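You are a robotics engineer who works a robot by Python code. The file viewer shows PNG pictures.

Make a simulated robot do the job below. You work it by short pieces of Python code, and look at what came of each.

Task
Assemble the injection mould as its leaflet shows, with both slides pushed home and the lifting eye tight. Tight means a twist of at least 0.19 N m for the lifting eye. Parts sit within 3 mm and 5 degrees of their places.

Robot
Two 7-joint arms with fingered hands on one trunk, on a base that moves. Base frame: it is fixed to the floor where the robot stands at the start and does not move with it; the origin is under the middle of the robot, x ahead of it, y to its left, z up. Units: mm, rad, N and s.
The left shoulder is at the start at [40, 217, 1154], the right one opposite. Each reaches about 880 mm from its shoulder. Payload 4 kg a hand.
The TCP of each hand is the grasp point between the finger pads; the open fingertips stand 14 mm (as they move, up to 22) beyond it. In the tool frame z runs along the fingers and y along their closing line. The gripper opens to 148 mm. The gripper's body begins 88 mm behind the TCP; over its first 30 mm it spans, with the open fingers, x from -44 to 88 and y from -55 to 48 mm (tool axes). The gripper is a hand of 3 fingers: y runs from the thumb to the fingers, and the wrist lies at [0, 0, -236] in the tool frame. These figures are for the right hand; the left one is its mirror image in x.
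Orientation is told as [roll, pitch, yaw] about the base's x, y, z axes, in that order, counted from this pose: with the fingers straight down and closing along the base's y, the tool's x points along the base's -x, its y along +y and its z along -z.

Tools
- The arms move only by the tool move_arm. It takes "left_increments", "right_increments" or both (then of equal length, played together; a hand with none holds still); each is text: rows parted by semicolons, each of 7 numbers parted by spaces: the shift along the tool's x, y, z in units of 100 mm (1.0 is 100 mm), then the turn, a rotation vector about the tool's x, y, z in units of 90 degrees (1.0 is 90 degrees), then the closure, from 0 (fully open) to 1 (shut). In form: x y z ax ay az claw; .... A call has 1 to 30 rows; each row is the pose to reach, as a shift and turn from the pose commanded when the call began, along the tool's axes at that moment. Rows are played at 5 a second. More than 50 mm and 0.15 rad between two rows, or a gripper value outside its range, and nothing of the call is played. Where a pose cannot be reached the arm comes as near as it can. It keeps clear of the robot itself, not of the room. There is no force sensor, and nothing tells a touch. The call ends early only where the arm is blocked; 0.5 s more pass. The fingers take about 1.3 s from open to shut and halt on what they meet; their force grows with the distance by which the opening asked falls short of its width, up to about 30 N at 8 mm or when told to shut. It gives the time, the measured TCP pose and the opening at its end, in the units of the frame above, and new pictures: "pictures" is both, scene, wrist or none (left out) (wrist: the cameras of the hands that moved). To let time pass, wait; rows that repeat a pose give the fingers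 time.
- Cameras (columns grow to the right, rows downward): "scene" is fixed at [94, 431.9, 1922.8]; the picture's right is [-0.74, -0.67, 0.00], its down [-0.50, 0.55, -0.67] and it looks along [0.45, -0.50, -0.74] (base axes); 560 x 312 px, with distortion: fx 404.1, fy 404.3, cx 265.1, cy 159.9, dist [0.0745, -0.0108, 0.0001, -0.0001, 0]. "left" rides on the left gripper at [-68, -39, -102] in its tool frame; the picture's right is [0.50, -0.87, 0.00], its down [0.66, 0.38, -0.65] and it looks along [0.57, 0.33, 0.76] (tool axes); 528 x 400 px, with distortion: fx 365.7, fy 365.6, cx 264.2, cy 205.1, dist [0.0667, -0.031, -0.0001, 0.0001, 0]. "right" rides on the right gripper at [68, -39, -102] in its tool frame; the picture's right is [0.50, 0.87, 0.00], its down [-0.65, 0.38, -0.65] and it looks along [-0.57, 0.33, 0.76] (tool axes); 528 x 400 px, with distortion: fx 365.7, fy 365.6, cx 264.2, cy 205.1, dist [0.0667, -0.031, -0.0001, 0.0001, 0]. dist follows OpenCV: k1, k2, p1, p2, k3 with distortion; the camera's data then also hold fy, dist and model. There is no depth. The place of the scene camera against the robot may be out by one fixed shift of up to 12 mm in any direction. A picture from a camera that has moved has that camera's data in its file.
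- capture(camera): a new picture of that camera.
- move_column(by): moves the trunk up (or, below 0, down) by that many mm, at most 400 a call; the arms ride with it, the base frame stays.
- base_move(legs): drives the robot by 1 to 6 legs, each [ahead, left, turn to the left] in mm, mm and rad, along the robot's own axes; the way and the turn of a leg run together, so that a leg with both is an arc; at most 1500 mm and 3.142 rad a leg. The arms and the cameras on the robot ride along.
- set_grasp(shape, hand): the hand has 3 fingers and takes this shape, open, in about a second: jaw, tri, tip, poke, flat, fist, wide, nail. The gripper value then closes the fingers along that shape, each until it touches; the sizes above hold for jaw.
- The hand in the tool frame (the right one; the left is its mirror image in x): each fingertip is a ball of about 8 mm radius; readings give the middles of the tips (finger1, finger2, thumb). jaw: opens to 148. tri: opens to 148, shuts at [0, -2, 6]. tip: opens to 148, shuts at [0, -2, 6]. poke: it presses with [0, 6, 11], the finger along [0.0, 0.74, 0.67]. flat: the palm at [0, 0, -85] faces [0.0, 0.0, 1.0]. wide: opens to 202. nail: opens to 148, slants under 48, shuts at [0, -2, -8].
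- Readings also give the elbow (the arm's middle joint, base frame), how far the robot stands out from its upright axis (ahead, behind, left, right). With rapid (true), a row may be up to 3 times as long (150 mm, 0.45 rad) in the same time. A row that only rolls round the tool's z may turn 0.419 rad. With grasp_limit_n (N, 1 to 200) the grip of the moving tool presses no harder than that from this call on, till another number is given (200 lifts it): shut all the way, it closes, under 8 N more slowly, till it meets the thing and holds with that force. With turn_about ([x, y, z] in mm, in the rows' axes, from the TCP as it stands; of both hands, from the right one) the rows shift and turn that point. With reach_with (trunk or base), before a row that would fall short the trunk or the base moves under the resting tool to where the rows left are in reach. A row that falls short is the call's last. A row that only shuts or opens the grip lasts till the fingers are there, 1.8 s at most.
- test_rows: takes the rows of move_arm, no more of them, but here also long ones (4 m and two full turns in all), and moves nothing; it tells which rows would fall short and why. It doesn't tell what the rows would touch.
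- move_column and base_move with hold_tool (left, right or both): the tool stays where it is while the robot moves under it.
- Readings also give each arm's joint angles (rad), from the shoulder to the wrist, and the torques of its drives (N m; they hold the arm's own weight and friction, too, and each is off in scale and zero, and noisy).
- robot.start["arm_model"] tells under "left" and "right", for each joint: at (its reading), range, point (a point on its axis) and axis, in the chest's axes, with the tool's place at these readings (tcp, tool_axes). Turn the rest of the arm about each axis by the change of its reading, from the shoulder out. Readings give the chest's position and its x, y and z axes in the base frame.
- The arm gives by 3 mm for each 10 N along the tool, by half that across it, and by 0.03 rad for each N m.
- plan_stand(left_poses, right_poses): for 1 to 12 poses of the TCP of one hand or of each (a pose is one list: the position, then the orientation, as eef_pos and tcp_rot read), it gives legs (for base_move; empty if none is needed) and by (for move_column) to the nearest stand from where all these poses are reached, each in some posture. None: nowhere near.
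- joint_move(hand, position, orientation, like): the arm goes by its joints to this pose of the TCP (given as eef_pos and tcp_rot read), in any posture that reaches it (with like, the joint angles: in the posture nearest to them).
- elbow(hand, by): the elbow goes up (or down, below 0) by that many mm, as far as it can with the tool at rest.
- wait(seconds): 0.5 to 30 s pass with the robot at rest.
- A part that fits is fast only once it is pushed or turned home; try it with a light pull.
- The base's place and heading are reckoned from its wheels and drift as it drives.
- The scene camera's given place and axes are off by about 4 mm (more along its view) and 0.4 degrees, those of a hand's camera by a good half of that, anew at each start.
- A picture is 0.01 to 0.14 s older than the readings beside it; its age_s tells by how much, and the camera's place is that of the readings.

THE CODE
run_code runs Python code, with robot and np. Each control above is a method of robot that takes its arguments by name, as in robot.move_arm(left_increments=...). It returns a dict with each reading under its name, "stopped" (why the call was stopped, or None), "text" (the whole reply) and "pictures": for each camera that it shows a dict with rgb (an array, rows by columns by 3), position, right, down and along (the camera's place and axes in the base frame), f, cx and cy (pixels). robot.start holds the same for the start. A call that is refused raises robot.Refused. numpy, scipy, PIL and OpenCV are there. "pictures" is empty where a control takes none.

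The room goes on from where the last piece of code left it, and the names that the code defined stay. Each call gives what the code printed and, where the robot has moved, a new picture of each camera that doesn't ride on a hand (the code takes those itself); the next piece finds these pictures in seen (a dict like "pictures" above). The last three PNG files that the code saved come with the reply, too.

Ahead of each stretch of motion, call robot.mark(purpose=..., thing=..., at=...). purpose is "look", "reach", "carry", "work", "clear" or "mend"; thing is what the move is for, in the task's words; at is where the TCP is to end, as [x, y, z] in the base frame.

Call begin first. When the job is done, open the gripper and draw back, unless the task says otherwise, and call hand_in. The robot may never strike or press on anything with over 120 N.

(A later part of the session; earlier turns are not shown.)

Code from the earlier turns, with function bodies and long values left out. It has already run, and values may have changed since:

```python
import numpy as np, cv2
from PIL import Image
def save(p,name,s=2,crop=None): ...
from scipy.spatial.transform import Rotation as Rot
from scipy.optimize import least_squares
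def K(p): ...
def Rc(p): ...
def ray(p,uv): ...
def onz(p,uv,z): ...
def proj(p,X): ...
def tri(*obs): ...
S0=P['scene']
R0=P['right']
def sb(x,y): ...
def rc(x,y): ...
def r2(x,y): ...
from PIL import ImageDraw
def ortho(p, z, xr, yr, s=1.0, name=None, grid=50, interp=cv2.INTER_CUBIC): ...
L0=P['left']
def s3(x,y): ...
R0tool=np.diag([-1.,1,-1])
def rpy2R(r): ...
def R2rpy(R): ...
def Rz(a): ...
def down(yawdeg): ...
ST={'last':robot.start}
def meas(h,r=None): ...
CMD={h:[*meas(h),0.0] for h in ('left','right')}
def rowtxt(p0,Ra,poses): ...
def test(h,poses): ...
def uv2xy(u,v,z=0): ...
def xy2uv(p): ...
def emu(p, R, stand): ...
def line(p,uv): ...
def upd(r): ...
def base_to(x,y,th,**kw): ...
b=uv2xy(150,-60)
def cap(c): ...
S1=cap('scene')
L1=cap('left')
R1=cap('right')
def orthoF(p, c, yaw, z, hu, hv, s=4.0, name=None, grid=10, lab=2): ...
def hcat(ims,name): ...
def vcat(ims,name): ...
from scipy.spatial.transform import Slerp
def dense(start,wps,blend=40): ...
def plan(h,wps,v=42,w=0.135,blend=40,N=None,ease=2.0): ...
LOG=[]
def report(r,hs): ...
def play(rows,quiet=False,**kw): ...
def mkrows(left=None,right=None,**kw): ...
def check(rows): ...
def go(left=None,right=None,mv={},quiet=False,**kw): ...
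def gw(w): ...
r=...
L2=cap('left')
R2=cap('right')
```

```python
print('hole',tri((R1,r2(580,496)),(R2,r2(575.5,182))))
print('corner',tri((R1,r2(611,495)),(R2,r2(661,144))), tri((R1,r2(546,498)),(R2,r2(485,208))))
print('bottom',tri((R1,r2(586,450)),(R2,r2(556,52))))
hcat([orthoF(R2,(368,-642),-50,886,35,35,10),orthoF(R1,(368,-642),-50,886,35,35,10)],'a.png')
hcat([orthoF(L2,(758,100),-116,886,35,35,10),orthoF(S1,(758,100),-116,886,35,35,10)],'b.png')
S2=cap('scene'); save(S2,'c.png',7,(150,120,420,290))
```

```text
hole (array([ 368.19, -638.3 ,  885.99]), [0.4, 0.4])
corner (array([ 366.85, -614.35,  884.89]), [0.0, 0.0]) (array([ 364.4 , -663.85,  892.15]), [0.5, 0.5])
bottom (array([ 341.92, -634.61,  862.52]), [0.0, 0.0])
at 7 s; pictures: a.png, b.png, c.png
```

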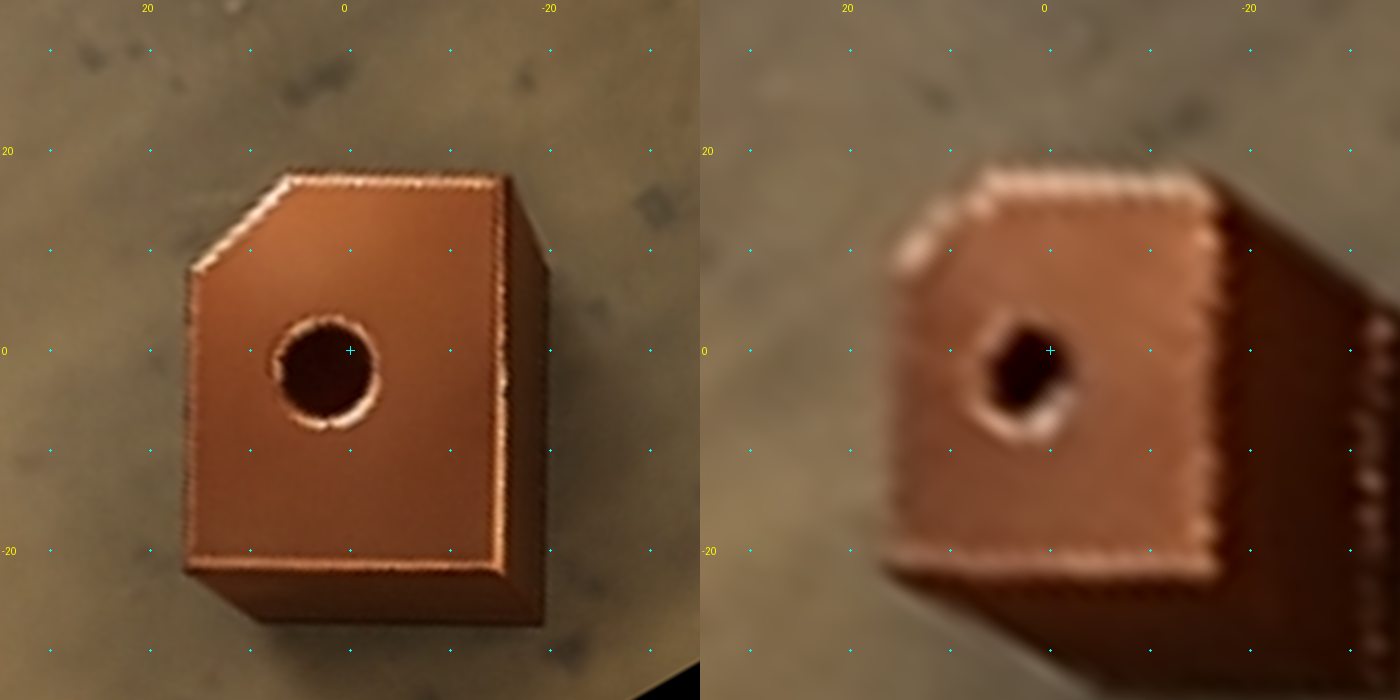

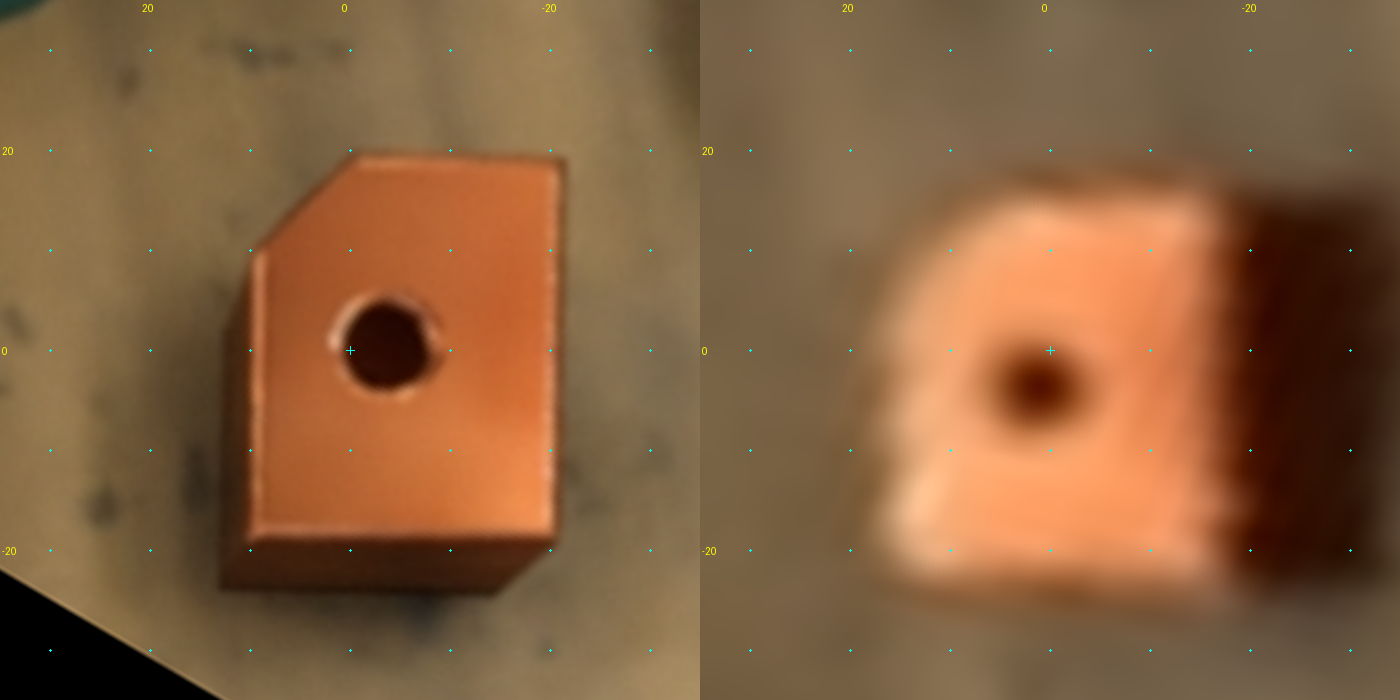

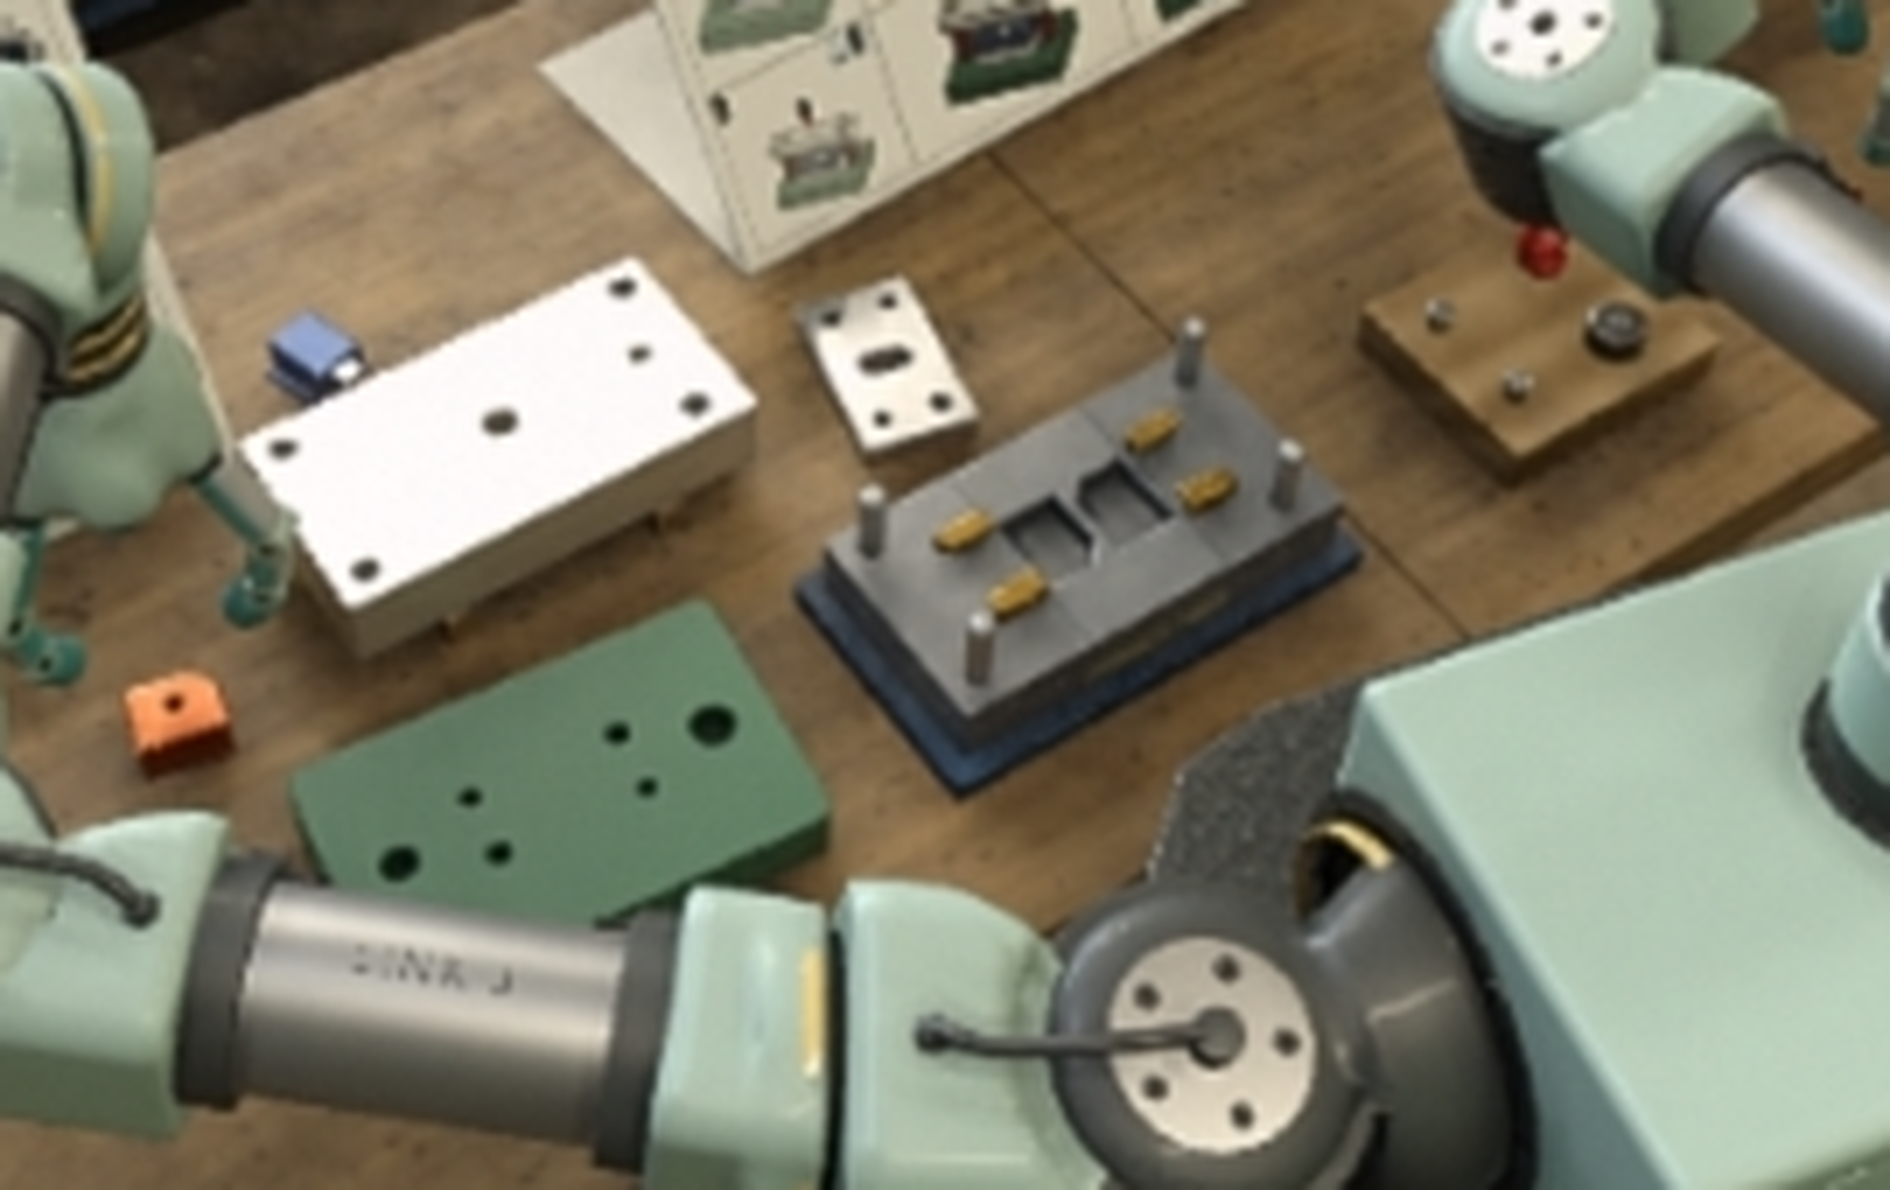

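```python
def toolcam(h,p,r):
    t,R=meas(h,r); q=dict(p); q['position']=R.T@(p['position']-t)
    for k in ('right','down','along'): q[k]=R.T@p[k]
    return q
def overlay(p,pts=(),segs=(),s=2,crop=None,name=None,col=(255,0,255)):
    im=Image.fromarray(np.asarray(p['rgb']).astype(np.uint8)); x0=y0=0
    if crop: im=im.crop(crop); x0,y0=crop[:2]
    im=im.resize((int(im.width*s),int(im.height*s)),Image.LANCZOS); d=ImageDraw.Draw(im)
    f=lambda X:(proj(p,X)+.5-[x0,y0])*s-.5
    for X in pts:
        u,v=f(X)[0]; d.ellipse([u-2,v-2,u+2,v+2],fill=col)
    for sg in segs:
        d.line([tuple(x) for x in f(np.array(sg))],fill=col)
    if name: im.save(name)
    return im
def ballsil(p,c,r):
    c=np.array(c,float);d=c-p['position'];D=np.linalg.norm(d);d/=D;a=np.cross(d,[0.3,0.2,1]);a/=np.linalg.norm(a);b=np.cross(d,a)
    t=np.linspace(0,2*np.pi,40)[:,None]; return c-d*r*r/D+r*np.sqrt(1-r*r/D/D)*(np.cos(t)*a+np.sin(t)*b)
r_2=ST['last']
for h,p,n in (('left',L2,'a.png'),('right',R2,'b.png')):
    q=toolcam(h,p,r_2); print(q['position'],q['along'],q['right'])
    T=r_2[h+'_fingertips']
    overlay(q,T,[ballsil(q,c,8) for c in T],4,(60,60,500,330),n)
vcat([overlay(toolcam(h,p,robot.start),robot.start[h+'_fingertips'],[ballsil(toolcam(h,p,robot.start),c,8) for c in robot.start[h+'_fingertips']],2.5) for h,p in (('left',L0),('right',R0))],'c.png')
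```

```text
[ -68.82  -38.29 -102.14] [0.57 0.33 0.76] [ 0.5  -0.87  0.  ]
[  69.77  -37.31 -101.28] [-0.57  0.33  0.76] [0.5  0.87 0.  ]
at 7 s; pictures: a.png, b.png, c.png
```

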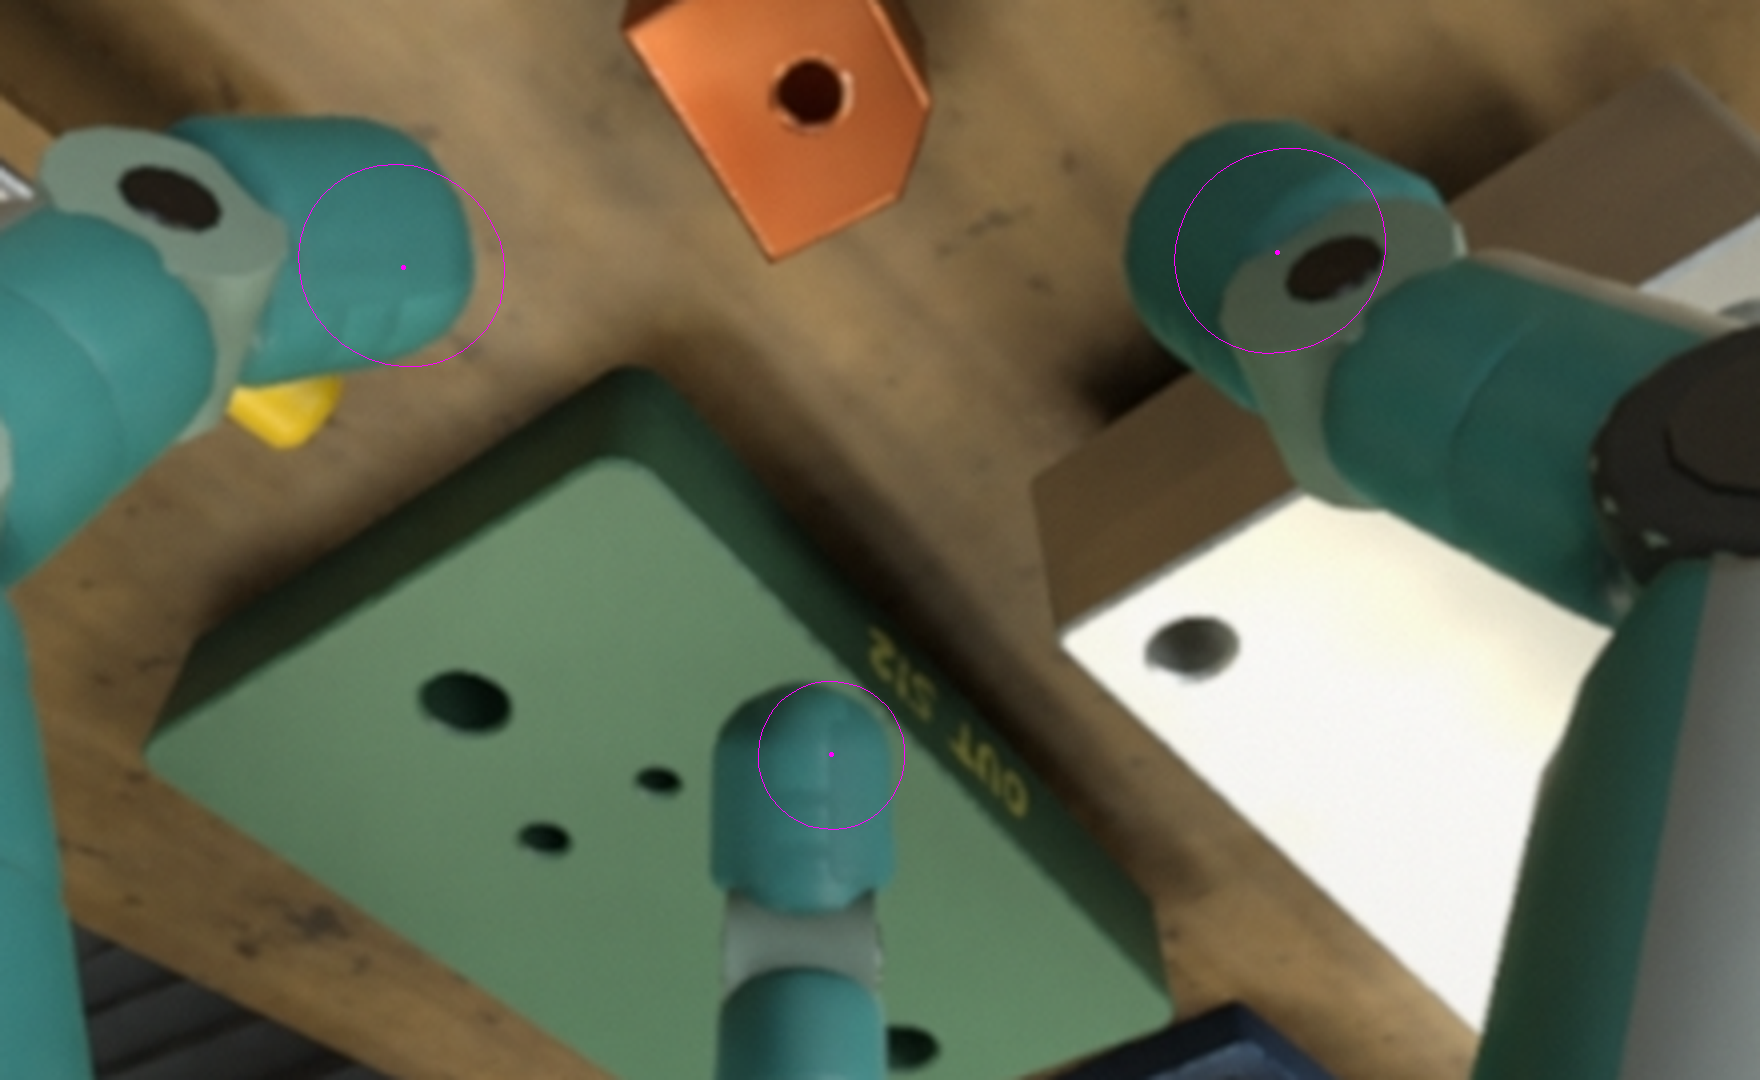

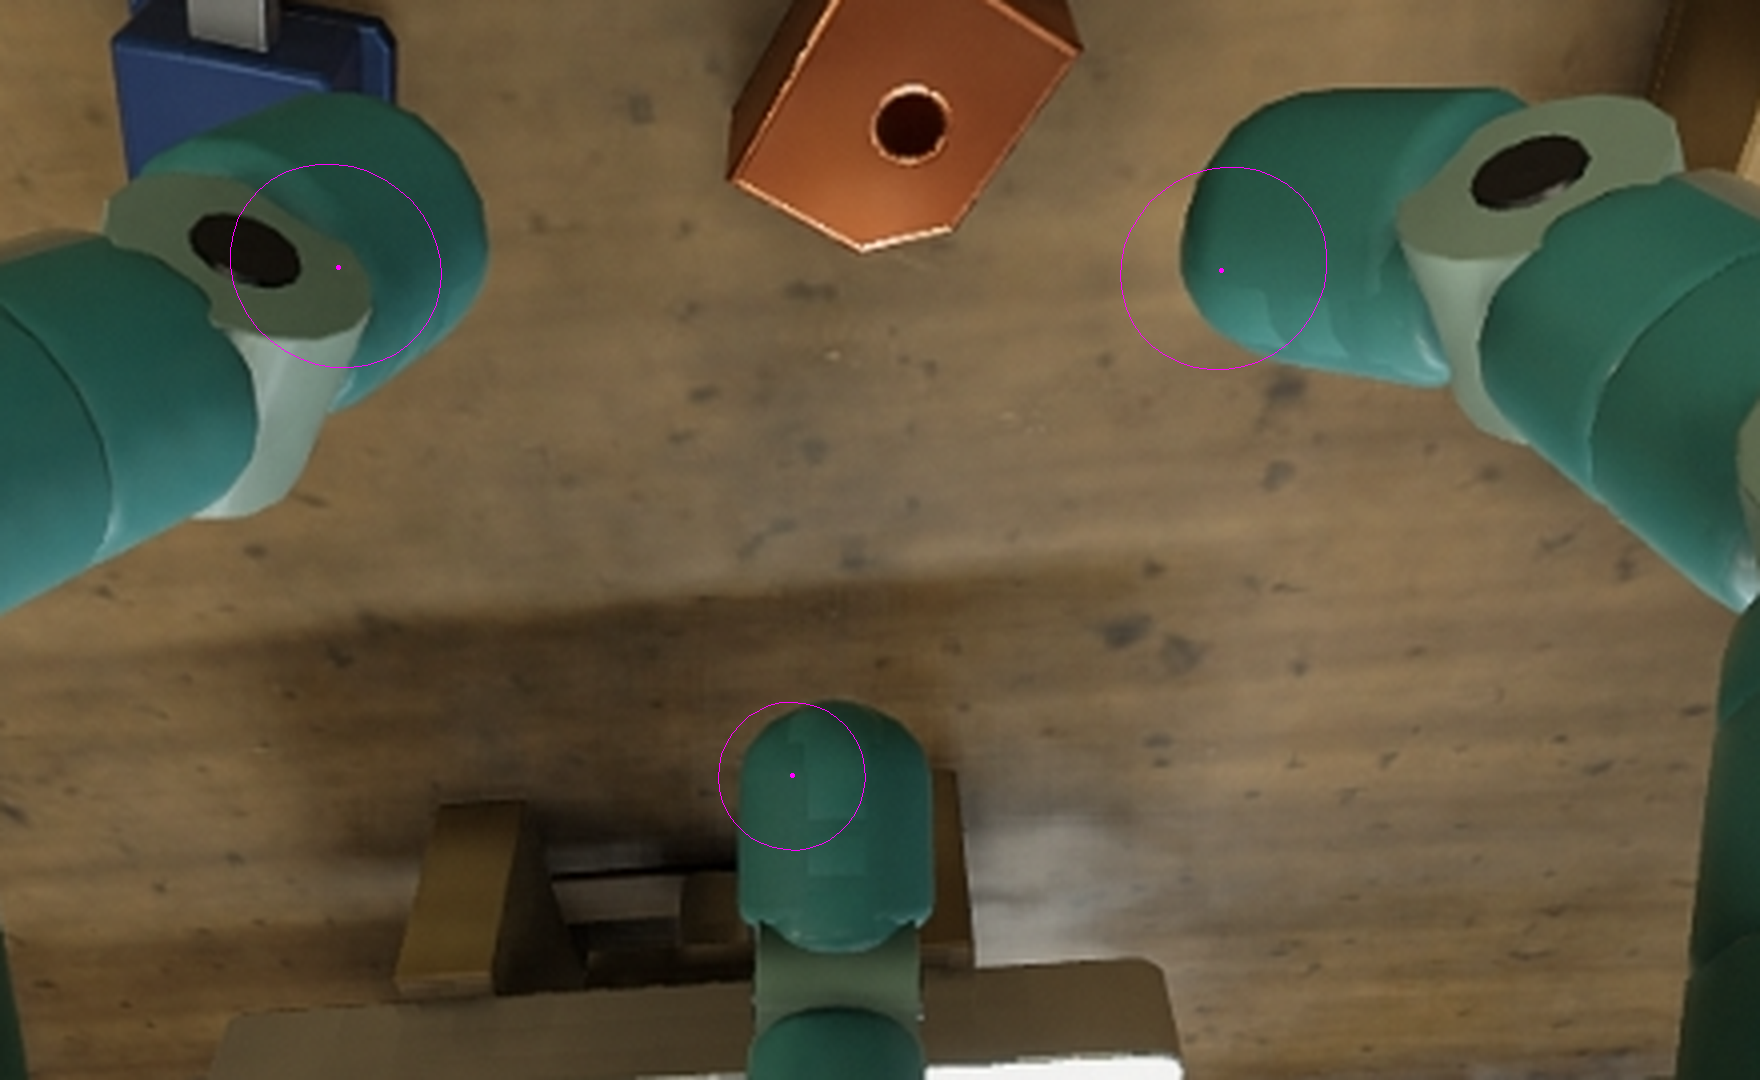

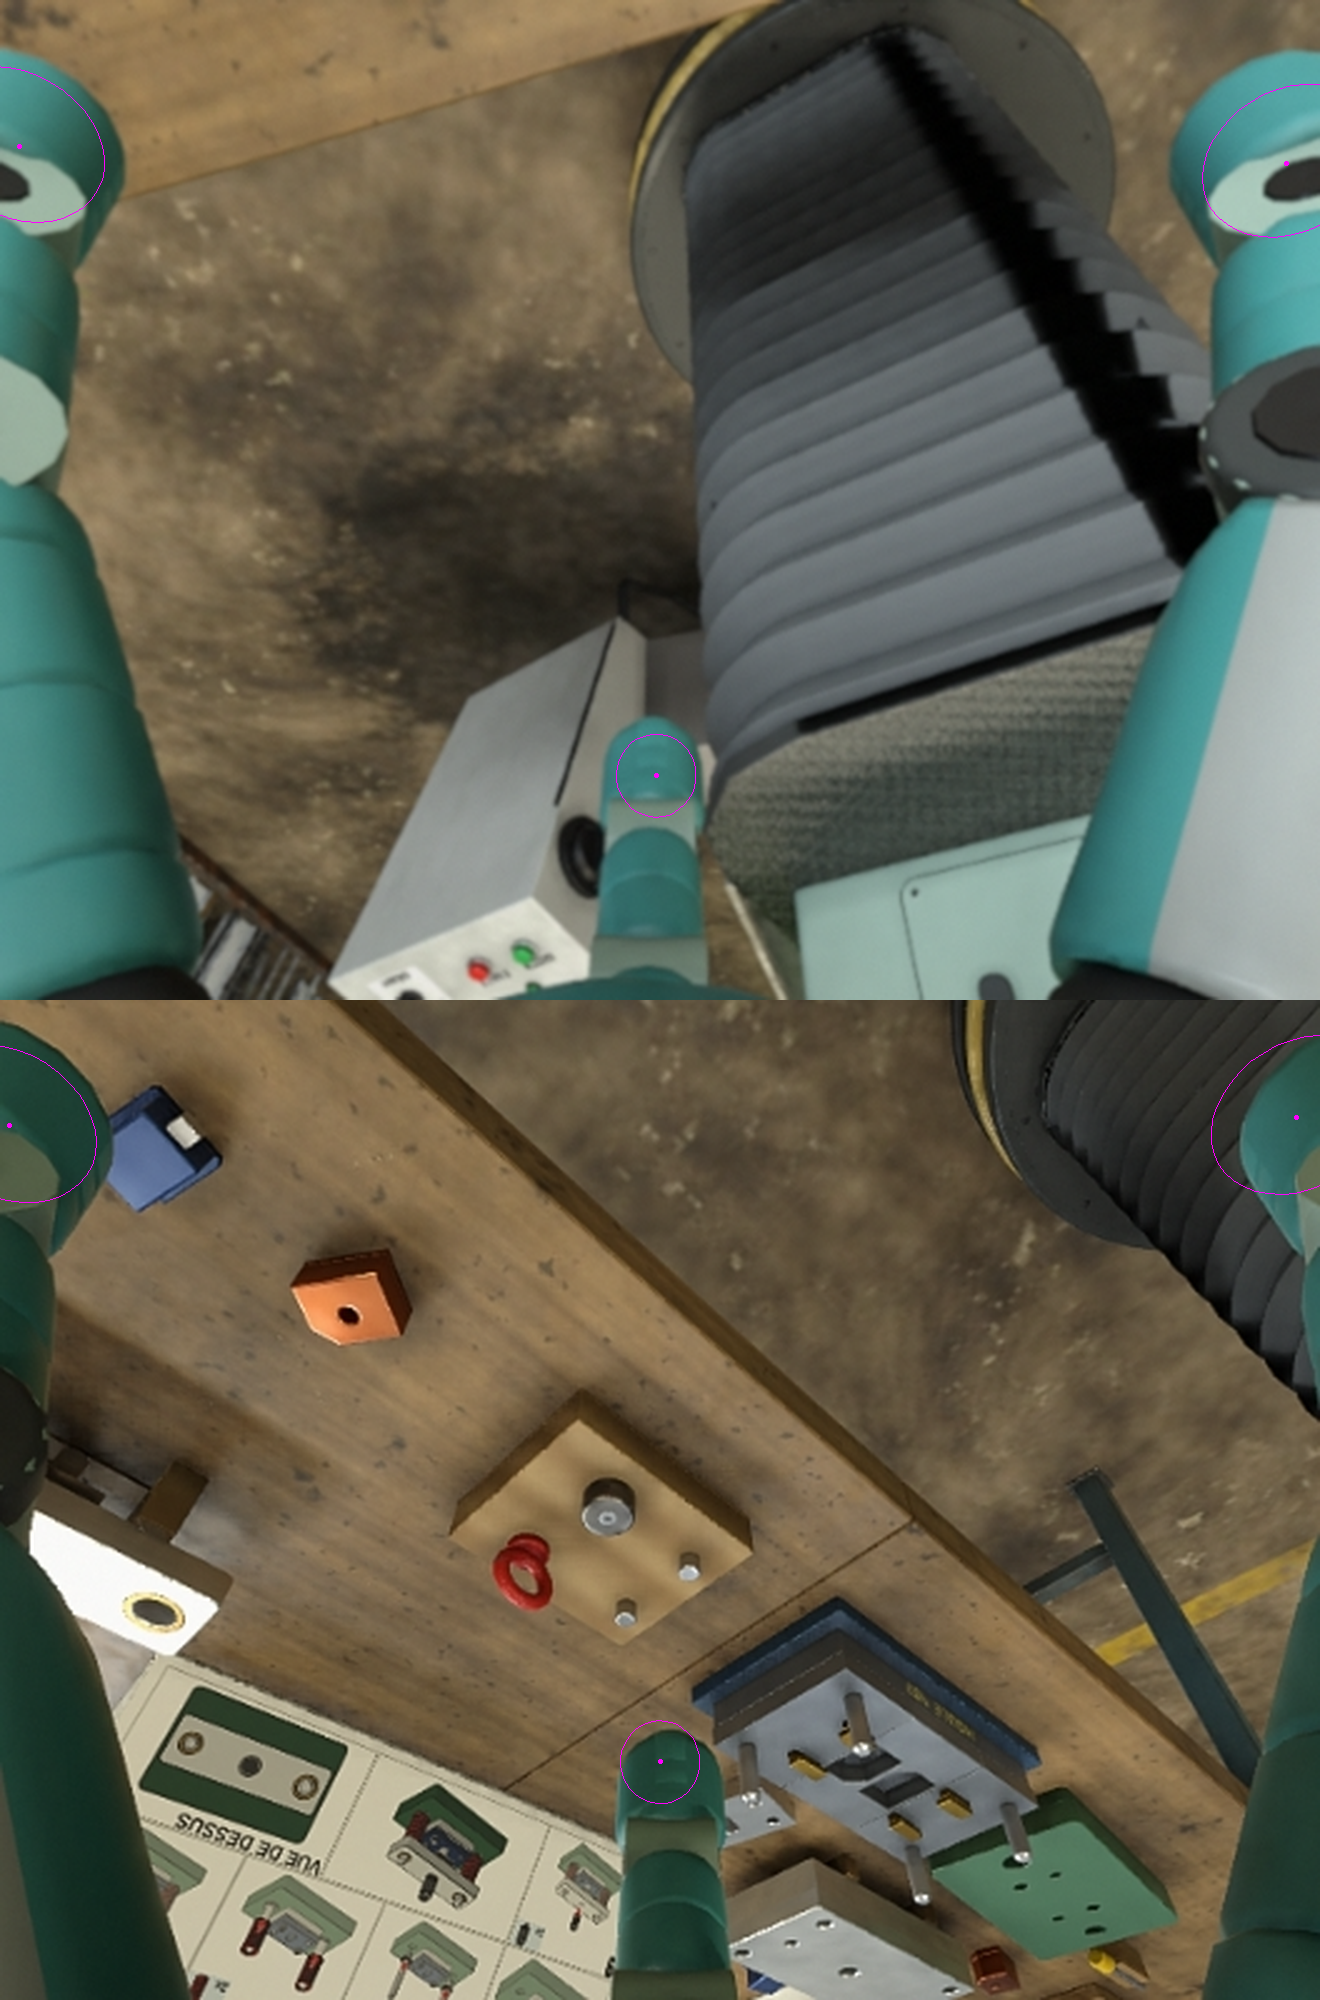

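```python
from scipy.ndimage import map_coordinates, gaussian_filter
CAL={'left':np.array([2.,0,-4,0,0,0]),'right':np.array([-2.,0,4,0,0,0]),'scene':np.zeros(6)}
def fix(p,h,c=None):
    c=CAL[h] if c is None else c
    R=Rc(p); q=dict(p); q['position']=np.array(p['position'],float)+R@c[:3]
    R=R@Rot.from_rotvec(np.radians(c[3:6])).as_matrix()
    q['right'],q['down'],q['along']=R[:,0],R[:,1],R[:,2]; return q
def edge_pts(p,A,B,n=14,rng=4,trim=0.12,sig=0.7):
    # find image edge points near the projected 3d segment
    img=np.asarray(p['rgb']).astype(float); img=gaussian_filter(img,(sig,sig,0))
    t=np.linspace(trim,1-trim,n)[:,None]; X=np.array(A)*(1-t)+np.array(B)*t
    uv=proj(p,X); d=uv[-1]-uv[0]; d/=np.linalg.norm(d); nn=np.array([-d[1],d[0]])
    s=np.arange(-rng,rng+.01,.1); out=[]
    for q in uv:
        if not(2<q[0]<img.shape[1]-3 and 2<q[1]<img.shape[0]-3): continue
        pr=np.array([map_coordinates(img[...,c],[q[1]+s*nn[1],q[0]+s*nn[0]],order=3,mode='nearest',prefilter=False) for c in range(3)])
        g=np.linalg.norm(np.gradient(pr,axis=1),axis=0); i=np.argmax(g)
        if 0<i<len(s)-1: out.append(q+s[i]*nn)
    return np.array(out)
INS=np.array([[20,-16],[20,6],[10,16],[-20,16],[-20,-16]],float)
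def poly(c,yaw,z,pts):
    return np.c_[pts,np.zeros(len(pts))]@Rz(np.radians(yaw)).T+np.array([c[0],c[1],z])
# corner pixels from the earlier top views
def o2px(p,c,yaw,z,hu,hv,s,px,py):
    return proj(p,Rz(np.radians(yaw))@np.array([hu-(px+.5)/s,hv-(py+.5)/s,0])+np.array([c[0],c[1],z]))[0]
def fitpoly(p,uvs,pts,x0):
    f=lambda x:(proj(p,poly(x[:2],x[3],x[2],pts))-uvs).ravel()
    s=least_squares(f,x0); return s.x,np.abs(s.fun).max()
uvR=np.array([o2px(R2,(368,-642),-50,886,35,35,10,*q) for q in [(508,173),(285,172),(187,268),(184,573),(504,574)]])
uvL=np.array([o2px(L2,(758,100),-116,886,35,35,10,*q) for q in [(567,158),(355,153),(251,252),(248,539),(558,541)]])
IR,e=fitpoly(fix(R2,'right'),uvR,INS,[368,-642,886,-50]);print(IR,e)
IL,e=fitpoly(fix(L2,'left'),uvL,INS,[758,100,886,-116]);print(IL,e)
for h,p in (('left',L2),('right',R2)):
    t,R=meas(h); print(h,t,p['position']-R@np.array([68 if h=='right' else -68,-39,-102]),CMD[h][0])
```

```text
[ 637.24 -716.72  265.09   57.23] 53.37304481449833
[557.5  -41.49 212.94  -8.98] 51.3338392277567
left [756.4  99.4 975.4] [756.13 100.45 975.54] [755.  98. 975.]
right [ 358.  -651.4  978.2] [ 358.17 -648.95  977.49] [ 358. -650.  975.]
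at 7 s; pictures: none, as the robot has not moved
```

```python
def o2px(p,c,yaw,z,hu,hv,s,px,py):
    return proj(p,Rz(np.radians(yaw))@np.array([hu-(py+.5)/s,hv-(px+.5)/s,0])+np.array([c[0],c[1],z]))[0]
uvR=np.array([o2px(R2,(368,-642),-50,886,35,35,10,*q) for q in [(508,173),(285,172),(187,268),(184,573),(504,574)]])
uvL=np.array([o2px(L2,(758,100),-116,886,35,35,10,*q) for q in [(567,158),(355,153),(251,252),(248,539),(558,541)]])
IR,e=fitpoly(fix(R2,'right'),uvR,INS,[368,-642,886,-50]);print(IR,e)
IL,e=fitpoly(fix(L2,'left'),uvL,INS,[758,100,886,-116]);print(IL,e)
```

```text
[ 368.31 -642.7   883.69  -50.44] 0.4464892755847245
[ 753.66  100.69  882.26 -116.95] 0.7516444675008671
at 7 s; pictures: none, as the robot has not moved
```

```python
CAMT={'left':np.array([-68.2,-39.3,-101.8]),'right':np.array([68.2,-39.3,-101.8])}
def camtcp(h,p):
    t,R=meas(h); return p['position']-R@CAMT[h]
def rebase(h,p=None):
    CMD[h][0]=camtcp(h,p) if p is not None else meas(h)[0]
def at(c,yaw,du,dv,z): 
    q=Rz(np.radians(yaw))@np.array([du,dv,0.]); return np.array([c[0]+q[0],c[1]+q[1],z])
rebase('left',L2);rebase('right',R2)
gL=at(IL,IL[3],0,8.5,IL[2]-1); gR=at(IR,IR[3],0,-14,IR[2]-1)
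robot.mark(purpose='reach',thing='the two inserts',at=gL.tolist())
r=go(left=[(gL+[0,0,40],down(IL[3]+180),gw(66)),(gL,down(IL[3]+180),gw(66))],right=[(gR+[0,0,40],down(IR[3]),gw(66)),(gR,down(IR[3]),gw(66))],v=25)
L3=cap('left');R3=cap('right');save(L3,'a.png');save(R3,'b.png')
```

```text
left pos [761.6  92.7 880.8] rpy [ 0.23  0.06 63.31] err [ 0.37 -4.14 -0.46] [0.05 0.23 0.26] w 64.9
   tips [[-34.6, 20.6, 5.5], [35.2, 20.6, 6.3], [-0.3, -41.4, 5.4]] q [1.595, 1.175, -1.71, 1.613, -2.105, 1.745, -0.096] tq [11.72, 0.25, 7.95, -0.24, -0.27, -0.16, 0.15]
right pos [ 356.6 -654.   883.5] rpy [  0.06  -0.11 -50.53] err [-0.92 -2.38  0.81] [-0.05 -0.12 -0.1 ] w 66.3
   tips [[35.0, 20.5, 5.9], [-36.2, 20.5, 6.1], [-0.6, -41.6, 5.7]] q [1.171, -0.271, 1.134, 1.819, 0.866, 2.562, -0.449] tq [20.96, -0.84, -8.69, 1.41, -0.12, 0.09, 0.11]
t 8.7 stopped None
at 9 s; pictures: scene, a.png, b.png
```

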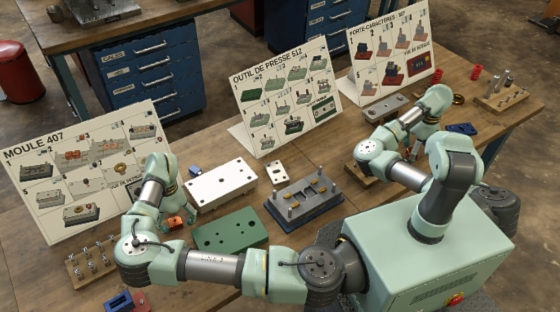

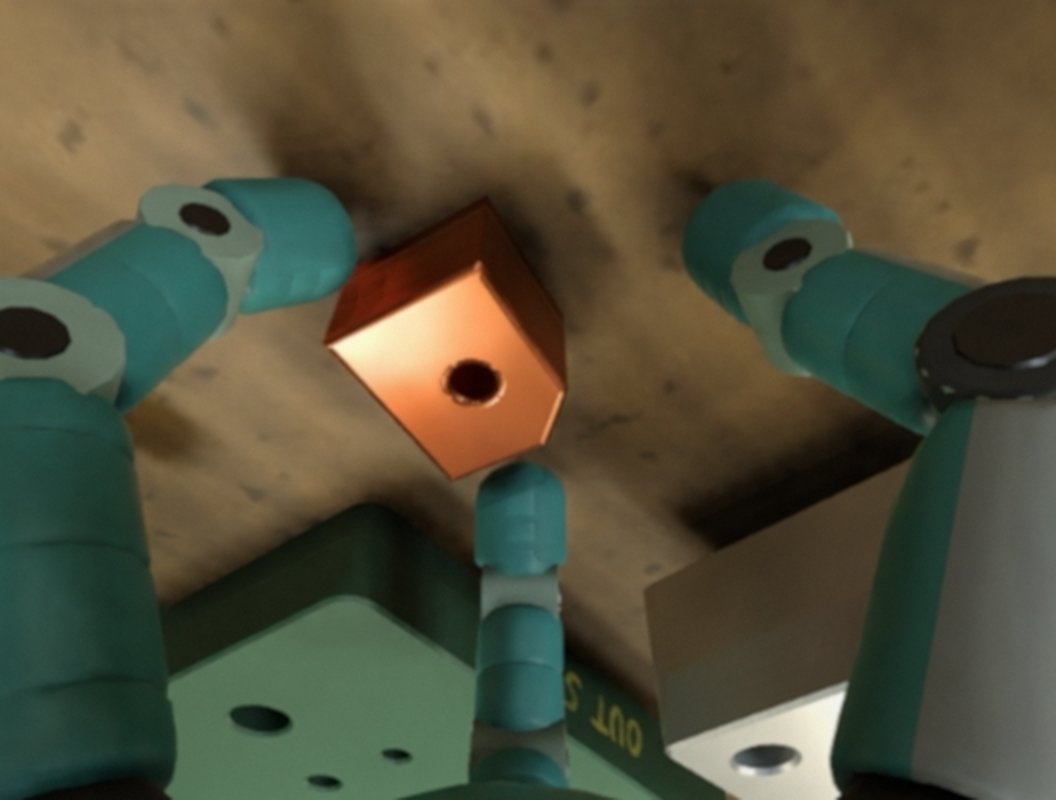

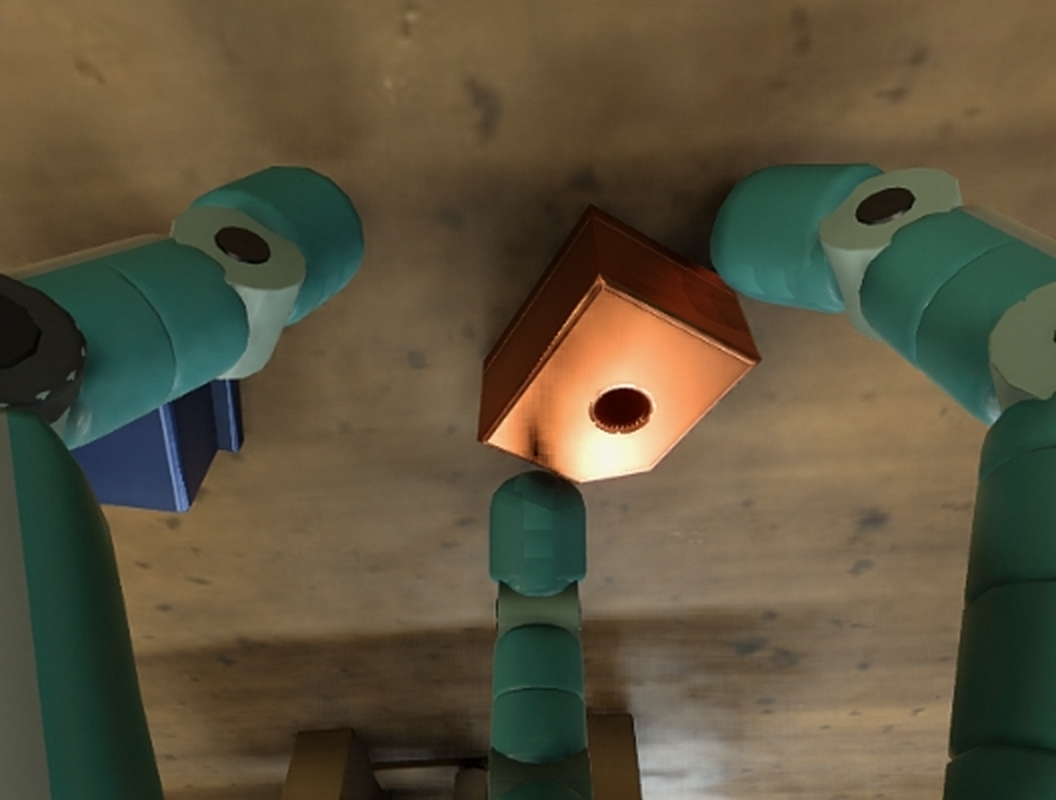

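```python
def nomcam(h,p):
    # camera in a 'hand frame': origin TCP, axes = base axes of a hand at yaw 0 (z up)
    sx=1 if h=='right' else -1
    el=np.radians(49.2); hz=np.array([-sx*np.cos(np.radians(30)),0.5,0])
    al=hz*np.cos(el)+np.array([0,0,np.sin(el)]); dn=hz*np.sin(el)-np.array([0,0,np.cos(el)]); rt=np.cross(dn,al)
    q=dict(p); q['position']=R0tool@CAMT[h]; q['right'],q['down'],q['along']=R0tool@rt,R0tool@dn,R0tool@al
    return fix(q,h)
def refine_poly(p,pts,x0,edges=None,rng=3,it=3,fixz=False):
    x=np.array(x0,float); n=len(pts); edges=edges or [(i,(i+1)%n) for i in range(n)]
    for k in range(it):
        V=poly(x[:2],x[3],x[2],pts); E=[edge_pts(p,V[i],V[j],rng=rng if k==0 else 2) for i,j in edges]
        def f(y):
            V=poly(y[:2],y[3],y[2],pts); out=[]
            for (i,j),e in zip(edges,E):
                if len(e)==0: continue
                a,b=proj(p,V[[i,j]]); d=(b-a)/np.linalg.norm(b-a); out+=list((e-a)@np.array([-d[1],d[0]]))
            if fixz: out.append(100*(y[2]-x0[2]))
            return np.array(out)
        s=least_squares(f,x,loss='soft_l1',f_scale=0.4); x=s.x
    return x,np.median(np.abs(s.fun))
uv=np.array([r2(*q) for q in [(453,480),(545,445),(567,392),(480,260),(326,344)]])
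a,e=fitpoly(nomcam('left',L3),uv,INS,[0,8,0,180]);print(a,e); print(fitpoly(fix(L3,'left'),uv,INS,IL))
uv=np.array([r2(*q) for q in [(478,440),(580,484),(652,470),(761,359),(603,276)]])
a,e=fitpoly(nomcam('right',R3),uv,INS,[0,8,0,0]);print(a,e); print(fitpoly(fix(R3,'right'),uv,INS,IR))
for h,p in (('left',L3),('right',R3)): print(h,meas(h)[0],camtcp(h,p),CMD[h][0])
```

```text
[  2.42   9.94   0.34 179.53] 1.514474930633412
(array([ 753.29,   98.12,  881.74, -117.22]), np.float64(1.5903613258878977))
[-0.65 14.42  0.72 -0.52] 0.8070452868370808
(array([ 367.87, -642.72,  884.2 ,  -50.84]), np.float64(0.8759309180418029))
left [761.6  92.7 880.8] [760.85  91.81 881.23] [761.23  96.84 881.26]
right [ 356.6 -654.   883.5] [ 357.2  -652.46  883.38] [ 357.52 -651.62  882.69]
at 9 s; pictures: none, as the robot has not moved
```

```python
def grip(**kw):
    mv={k:kw.pop(k) for k in list(kw) if k not in ('left','right')}
    return play({h:[(CMD[h][0],CMD[h][1],g)] for h,g in kw.items()},**mv)
r=grip(left=1.0,right=1.0,grasp_limit_n=20)
L4=cap('left');R4=cap('right');save(L4,'a.png');save(R4,'b.png')
```

```text
left pos [761.6  92.8 880.4] rpy [ 0.23  0.06 63.31] err [ 0.37 -4.04 -0.86] [0.05 0.23 0.26] w 29.3
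   tips [[-28.2, 14.9, 5.5], [21.8, 11.7, 5.2], [-0.5, -10.2, 3.9]] q [1.593, 1.175, -1.709, 1.613, -2.105, 1.744, -0.096] tq [12.49, 0.87, 8.4, -0.25, -0.15, -0.16, 0.09]
right pos [ 356.4 -653.7  883.2] rpy [  0.06  -0.11 -50.53] err [-1.12 -2.08  0.51] [-0.05 -0.12 -0.1 ] w 23.4
   tips [[26.3, 14.0, 5.2], [-24.2, 12.6, 5.1], [0.1, -5.2, 4.0]] q [1.169, -0.271, 1.136, 1.82, 0.864, 2.562, -0.45] tq [22.39, -1.65, -8.85, 1.74, -0.12, 0.09, 0.07]
t 11.7 stopped None
at 12 s; pictures: scene, a.png, b.png
```

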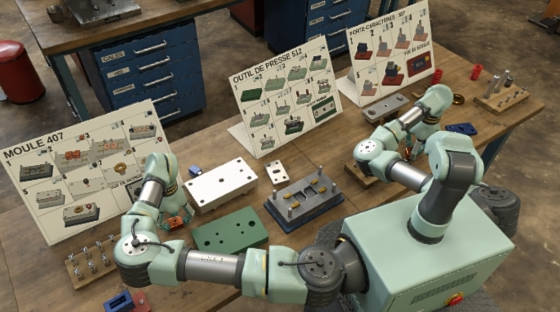

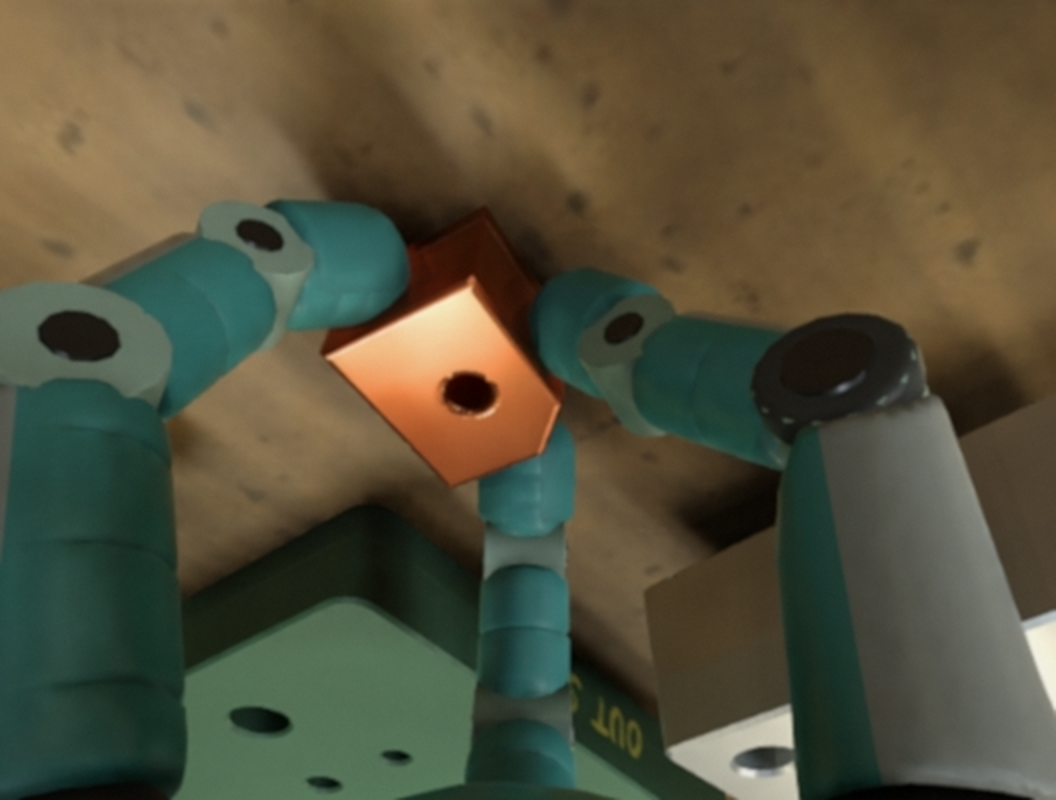

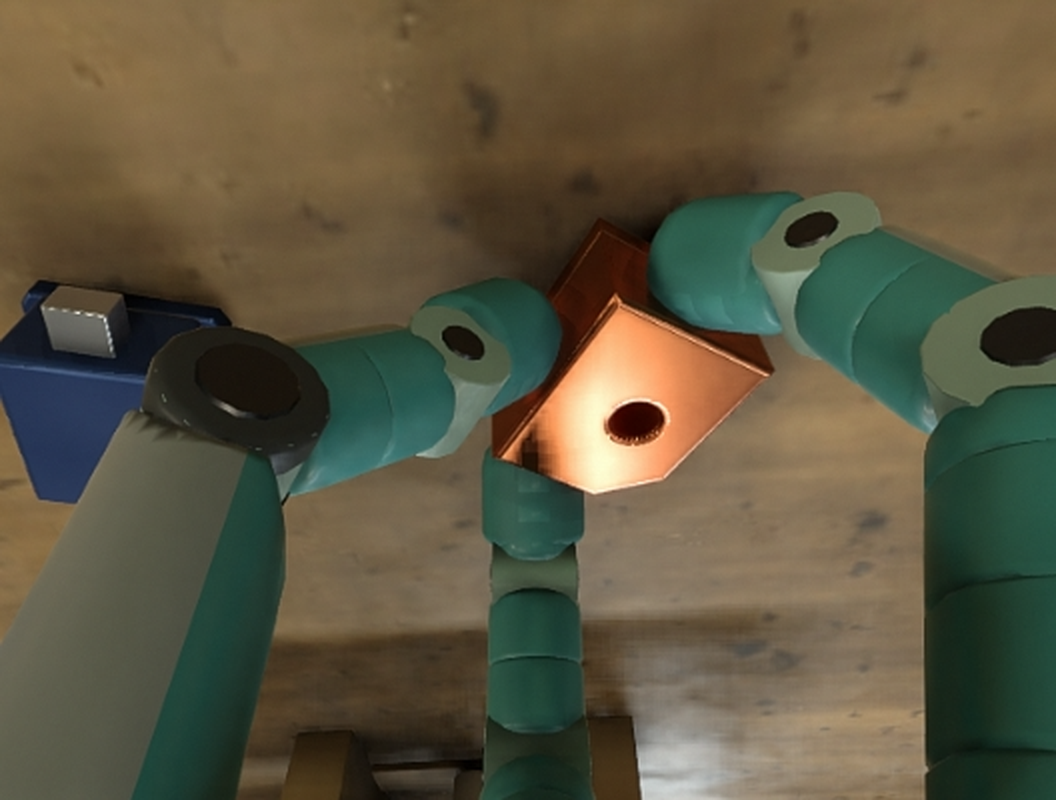

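```python
M0=onz(fix(L1,'left'),o2px(L1,(515,-215),-14,910,60,120,6,795,333),903); print('mould centre guess',M0)
MY=-14.0
pl=at(M0,MY,0,18.5,0)
tL=at(pl,MY,-2.5,-10.5,975)
wR=at(M0,MY,-10,-260,1010)
robot.mark(purpose='carry',thing='the left insert to its pocket',at=tL.tolist())
r=go(left=[(CMD['left'][0]+[0,0,135],down(58),1),(at(pl,MY,40,40,1015),down(-5),1),(tL,down(-14),1)],
     right=[(CMD['right'][0]+[0,0,140],down(-46),1),(wR,down(-14),1)],blend=55,v=36)
L5=cap('left');R5=cap('right');save(L5,'a.png');save(R5,'b.png')
```

```text
mould centre guess [ 514.08 -227.8   903.  ]
NOT MOVED: right hand would fall short: row 12, 13, 14, 15, 16, 17 (row 12: the arm would meet the robot's body; short by 5.0 mm and 0.017 rad; another posture of the arm reaches the last pose; with reach_with the robot looks for a place from which the rows are in reach)
left fingertips at the last pose, as now bent (base frame): [[544.0, -213.0, 970.0], [495.0, -205.0, 970.0], [511.0, -232.0, 971.0]]
right fingertips at the last pose, as now bent (base frame): [[420.0, -459.0, 1004.0], [468.0, -472.0, 1004.0], [440.0, -484.0, 1005.0]]
at 12 s; pictures: scene, a.png, b.png
```

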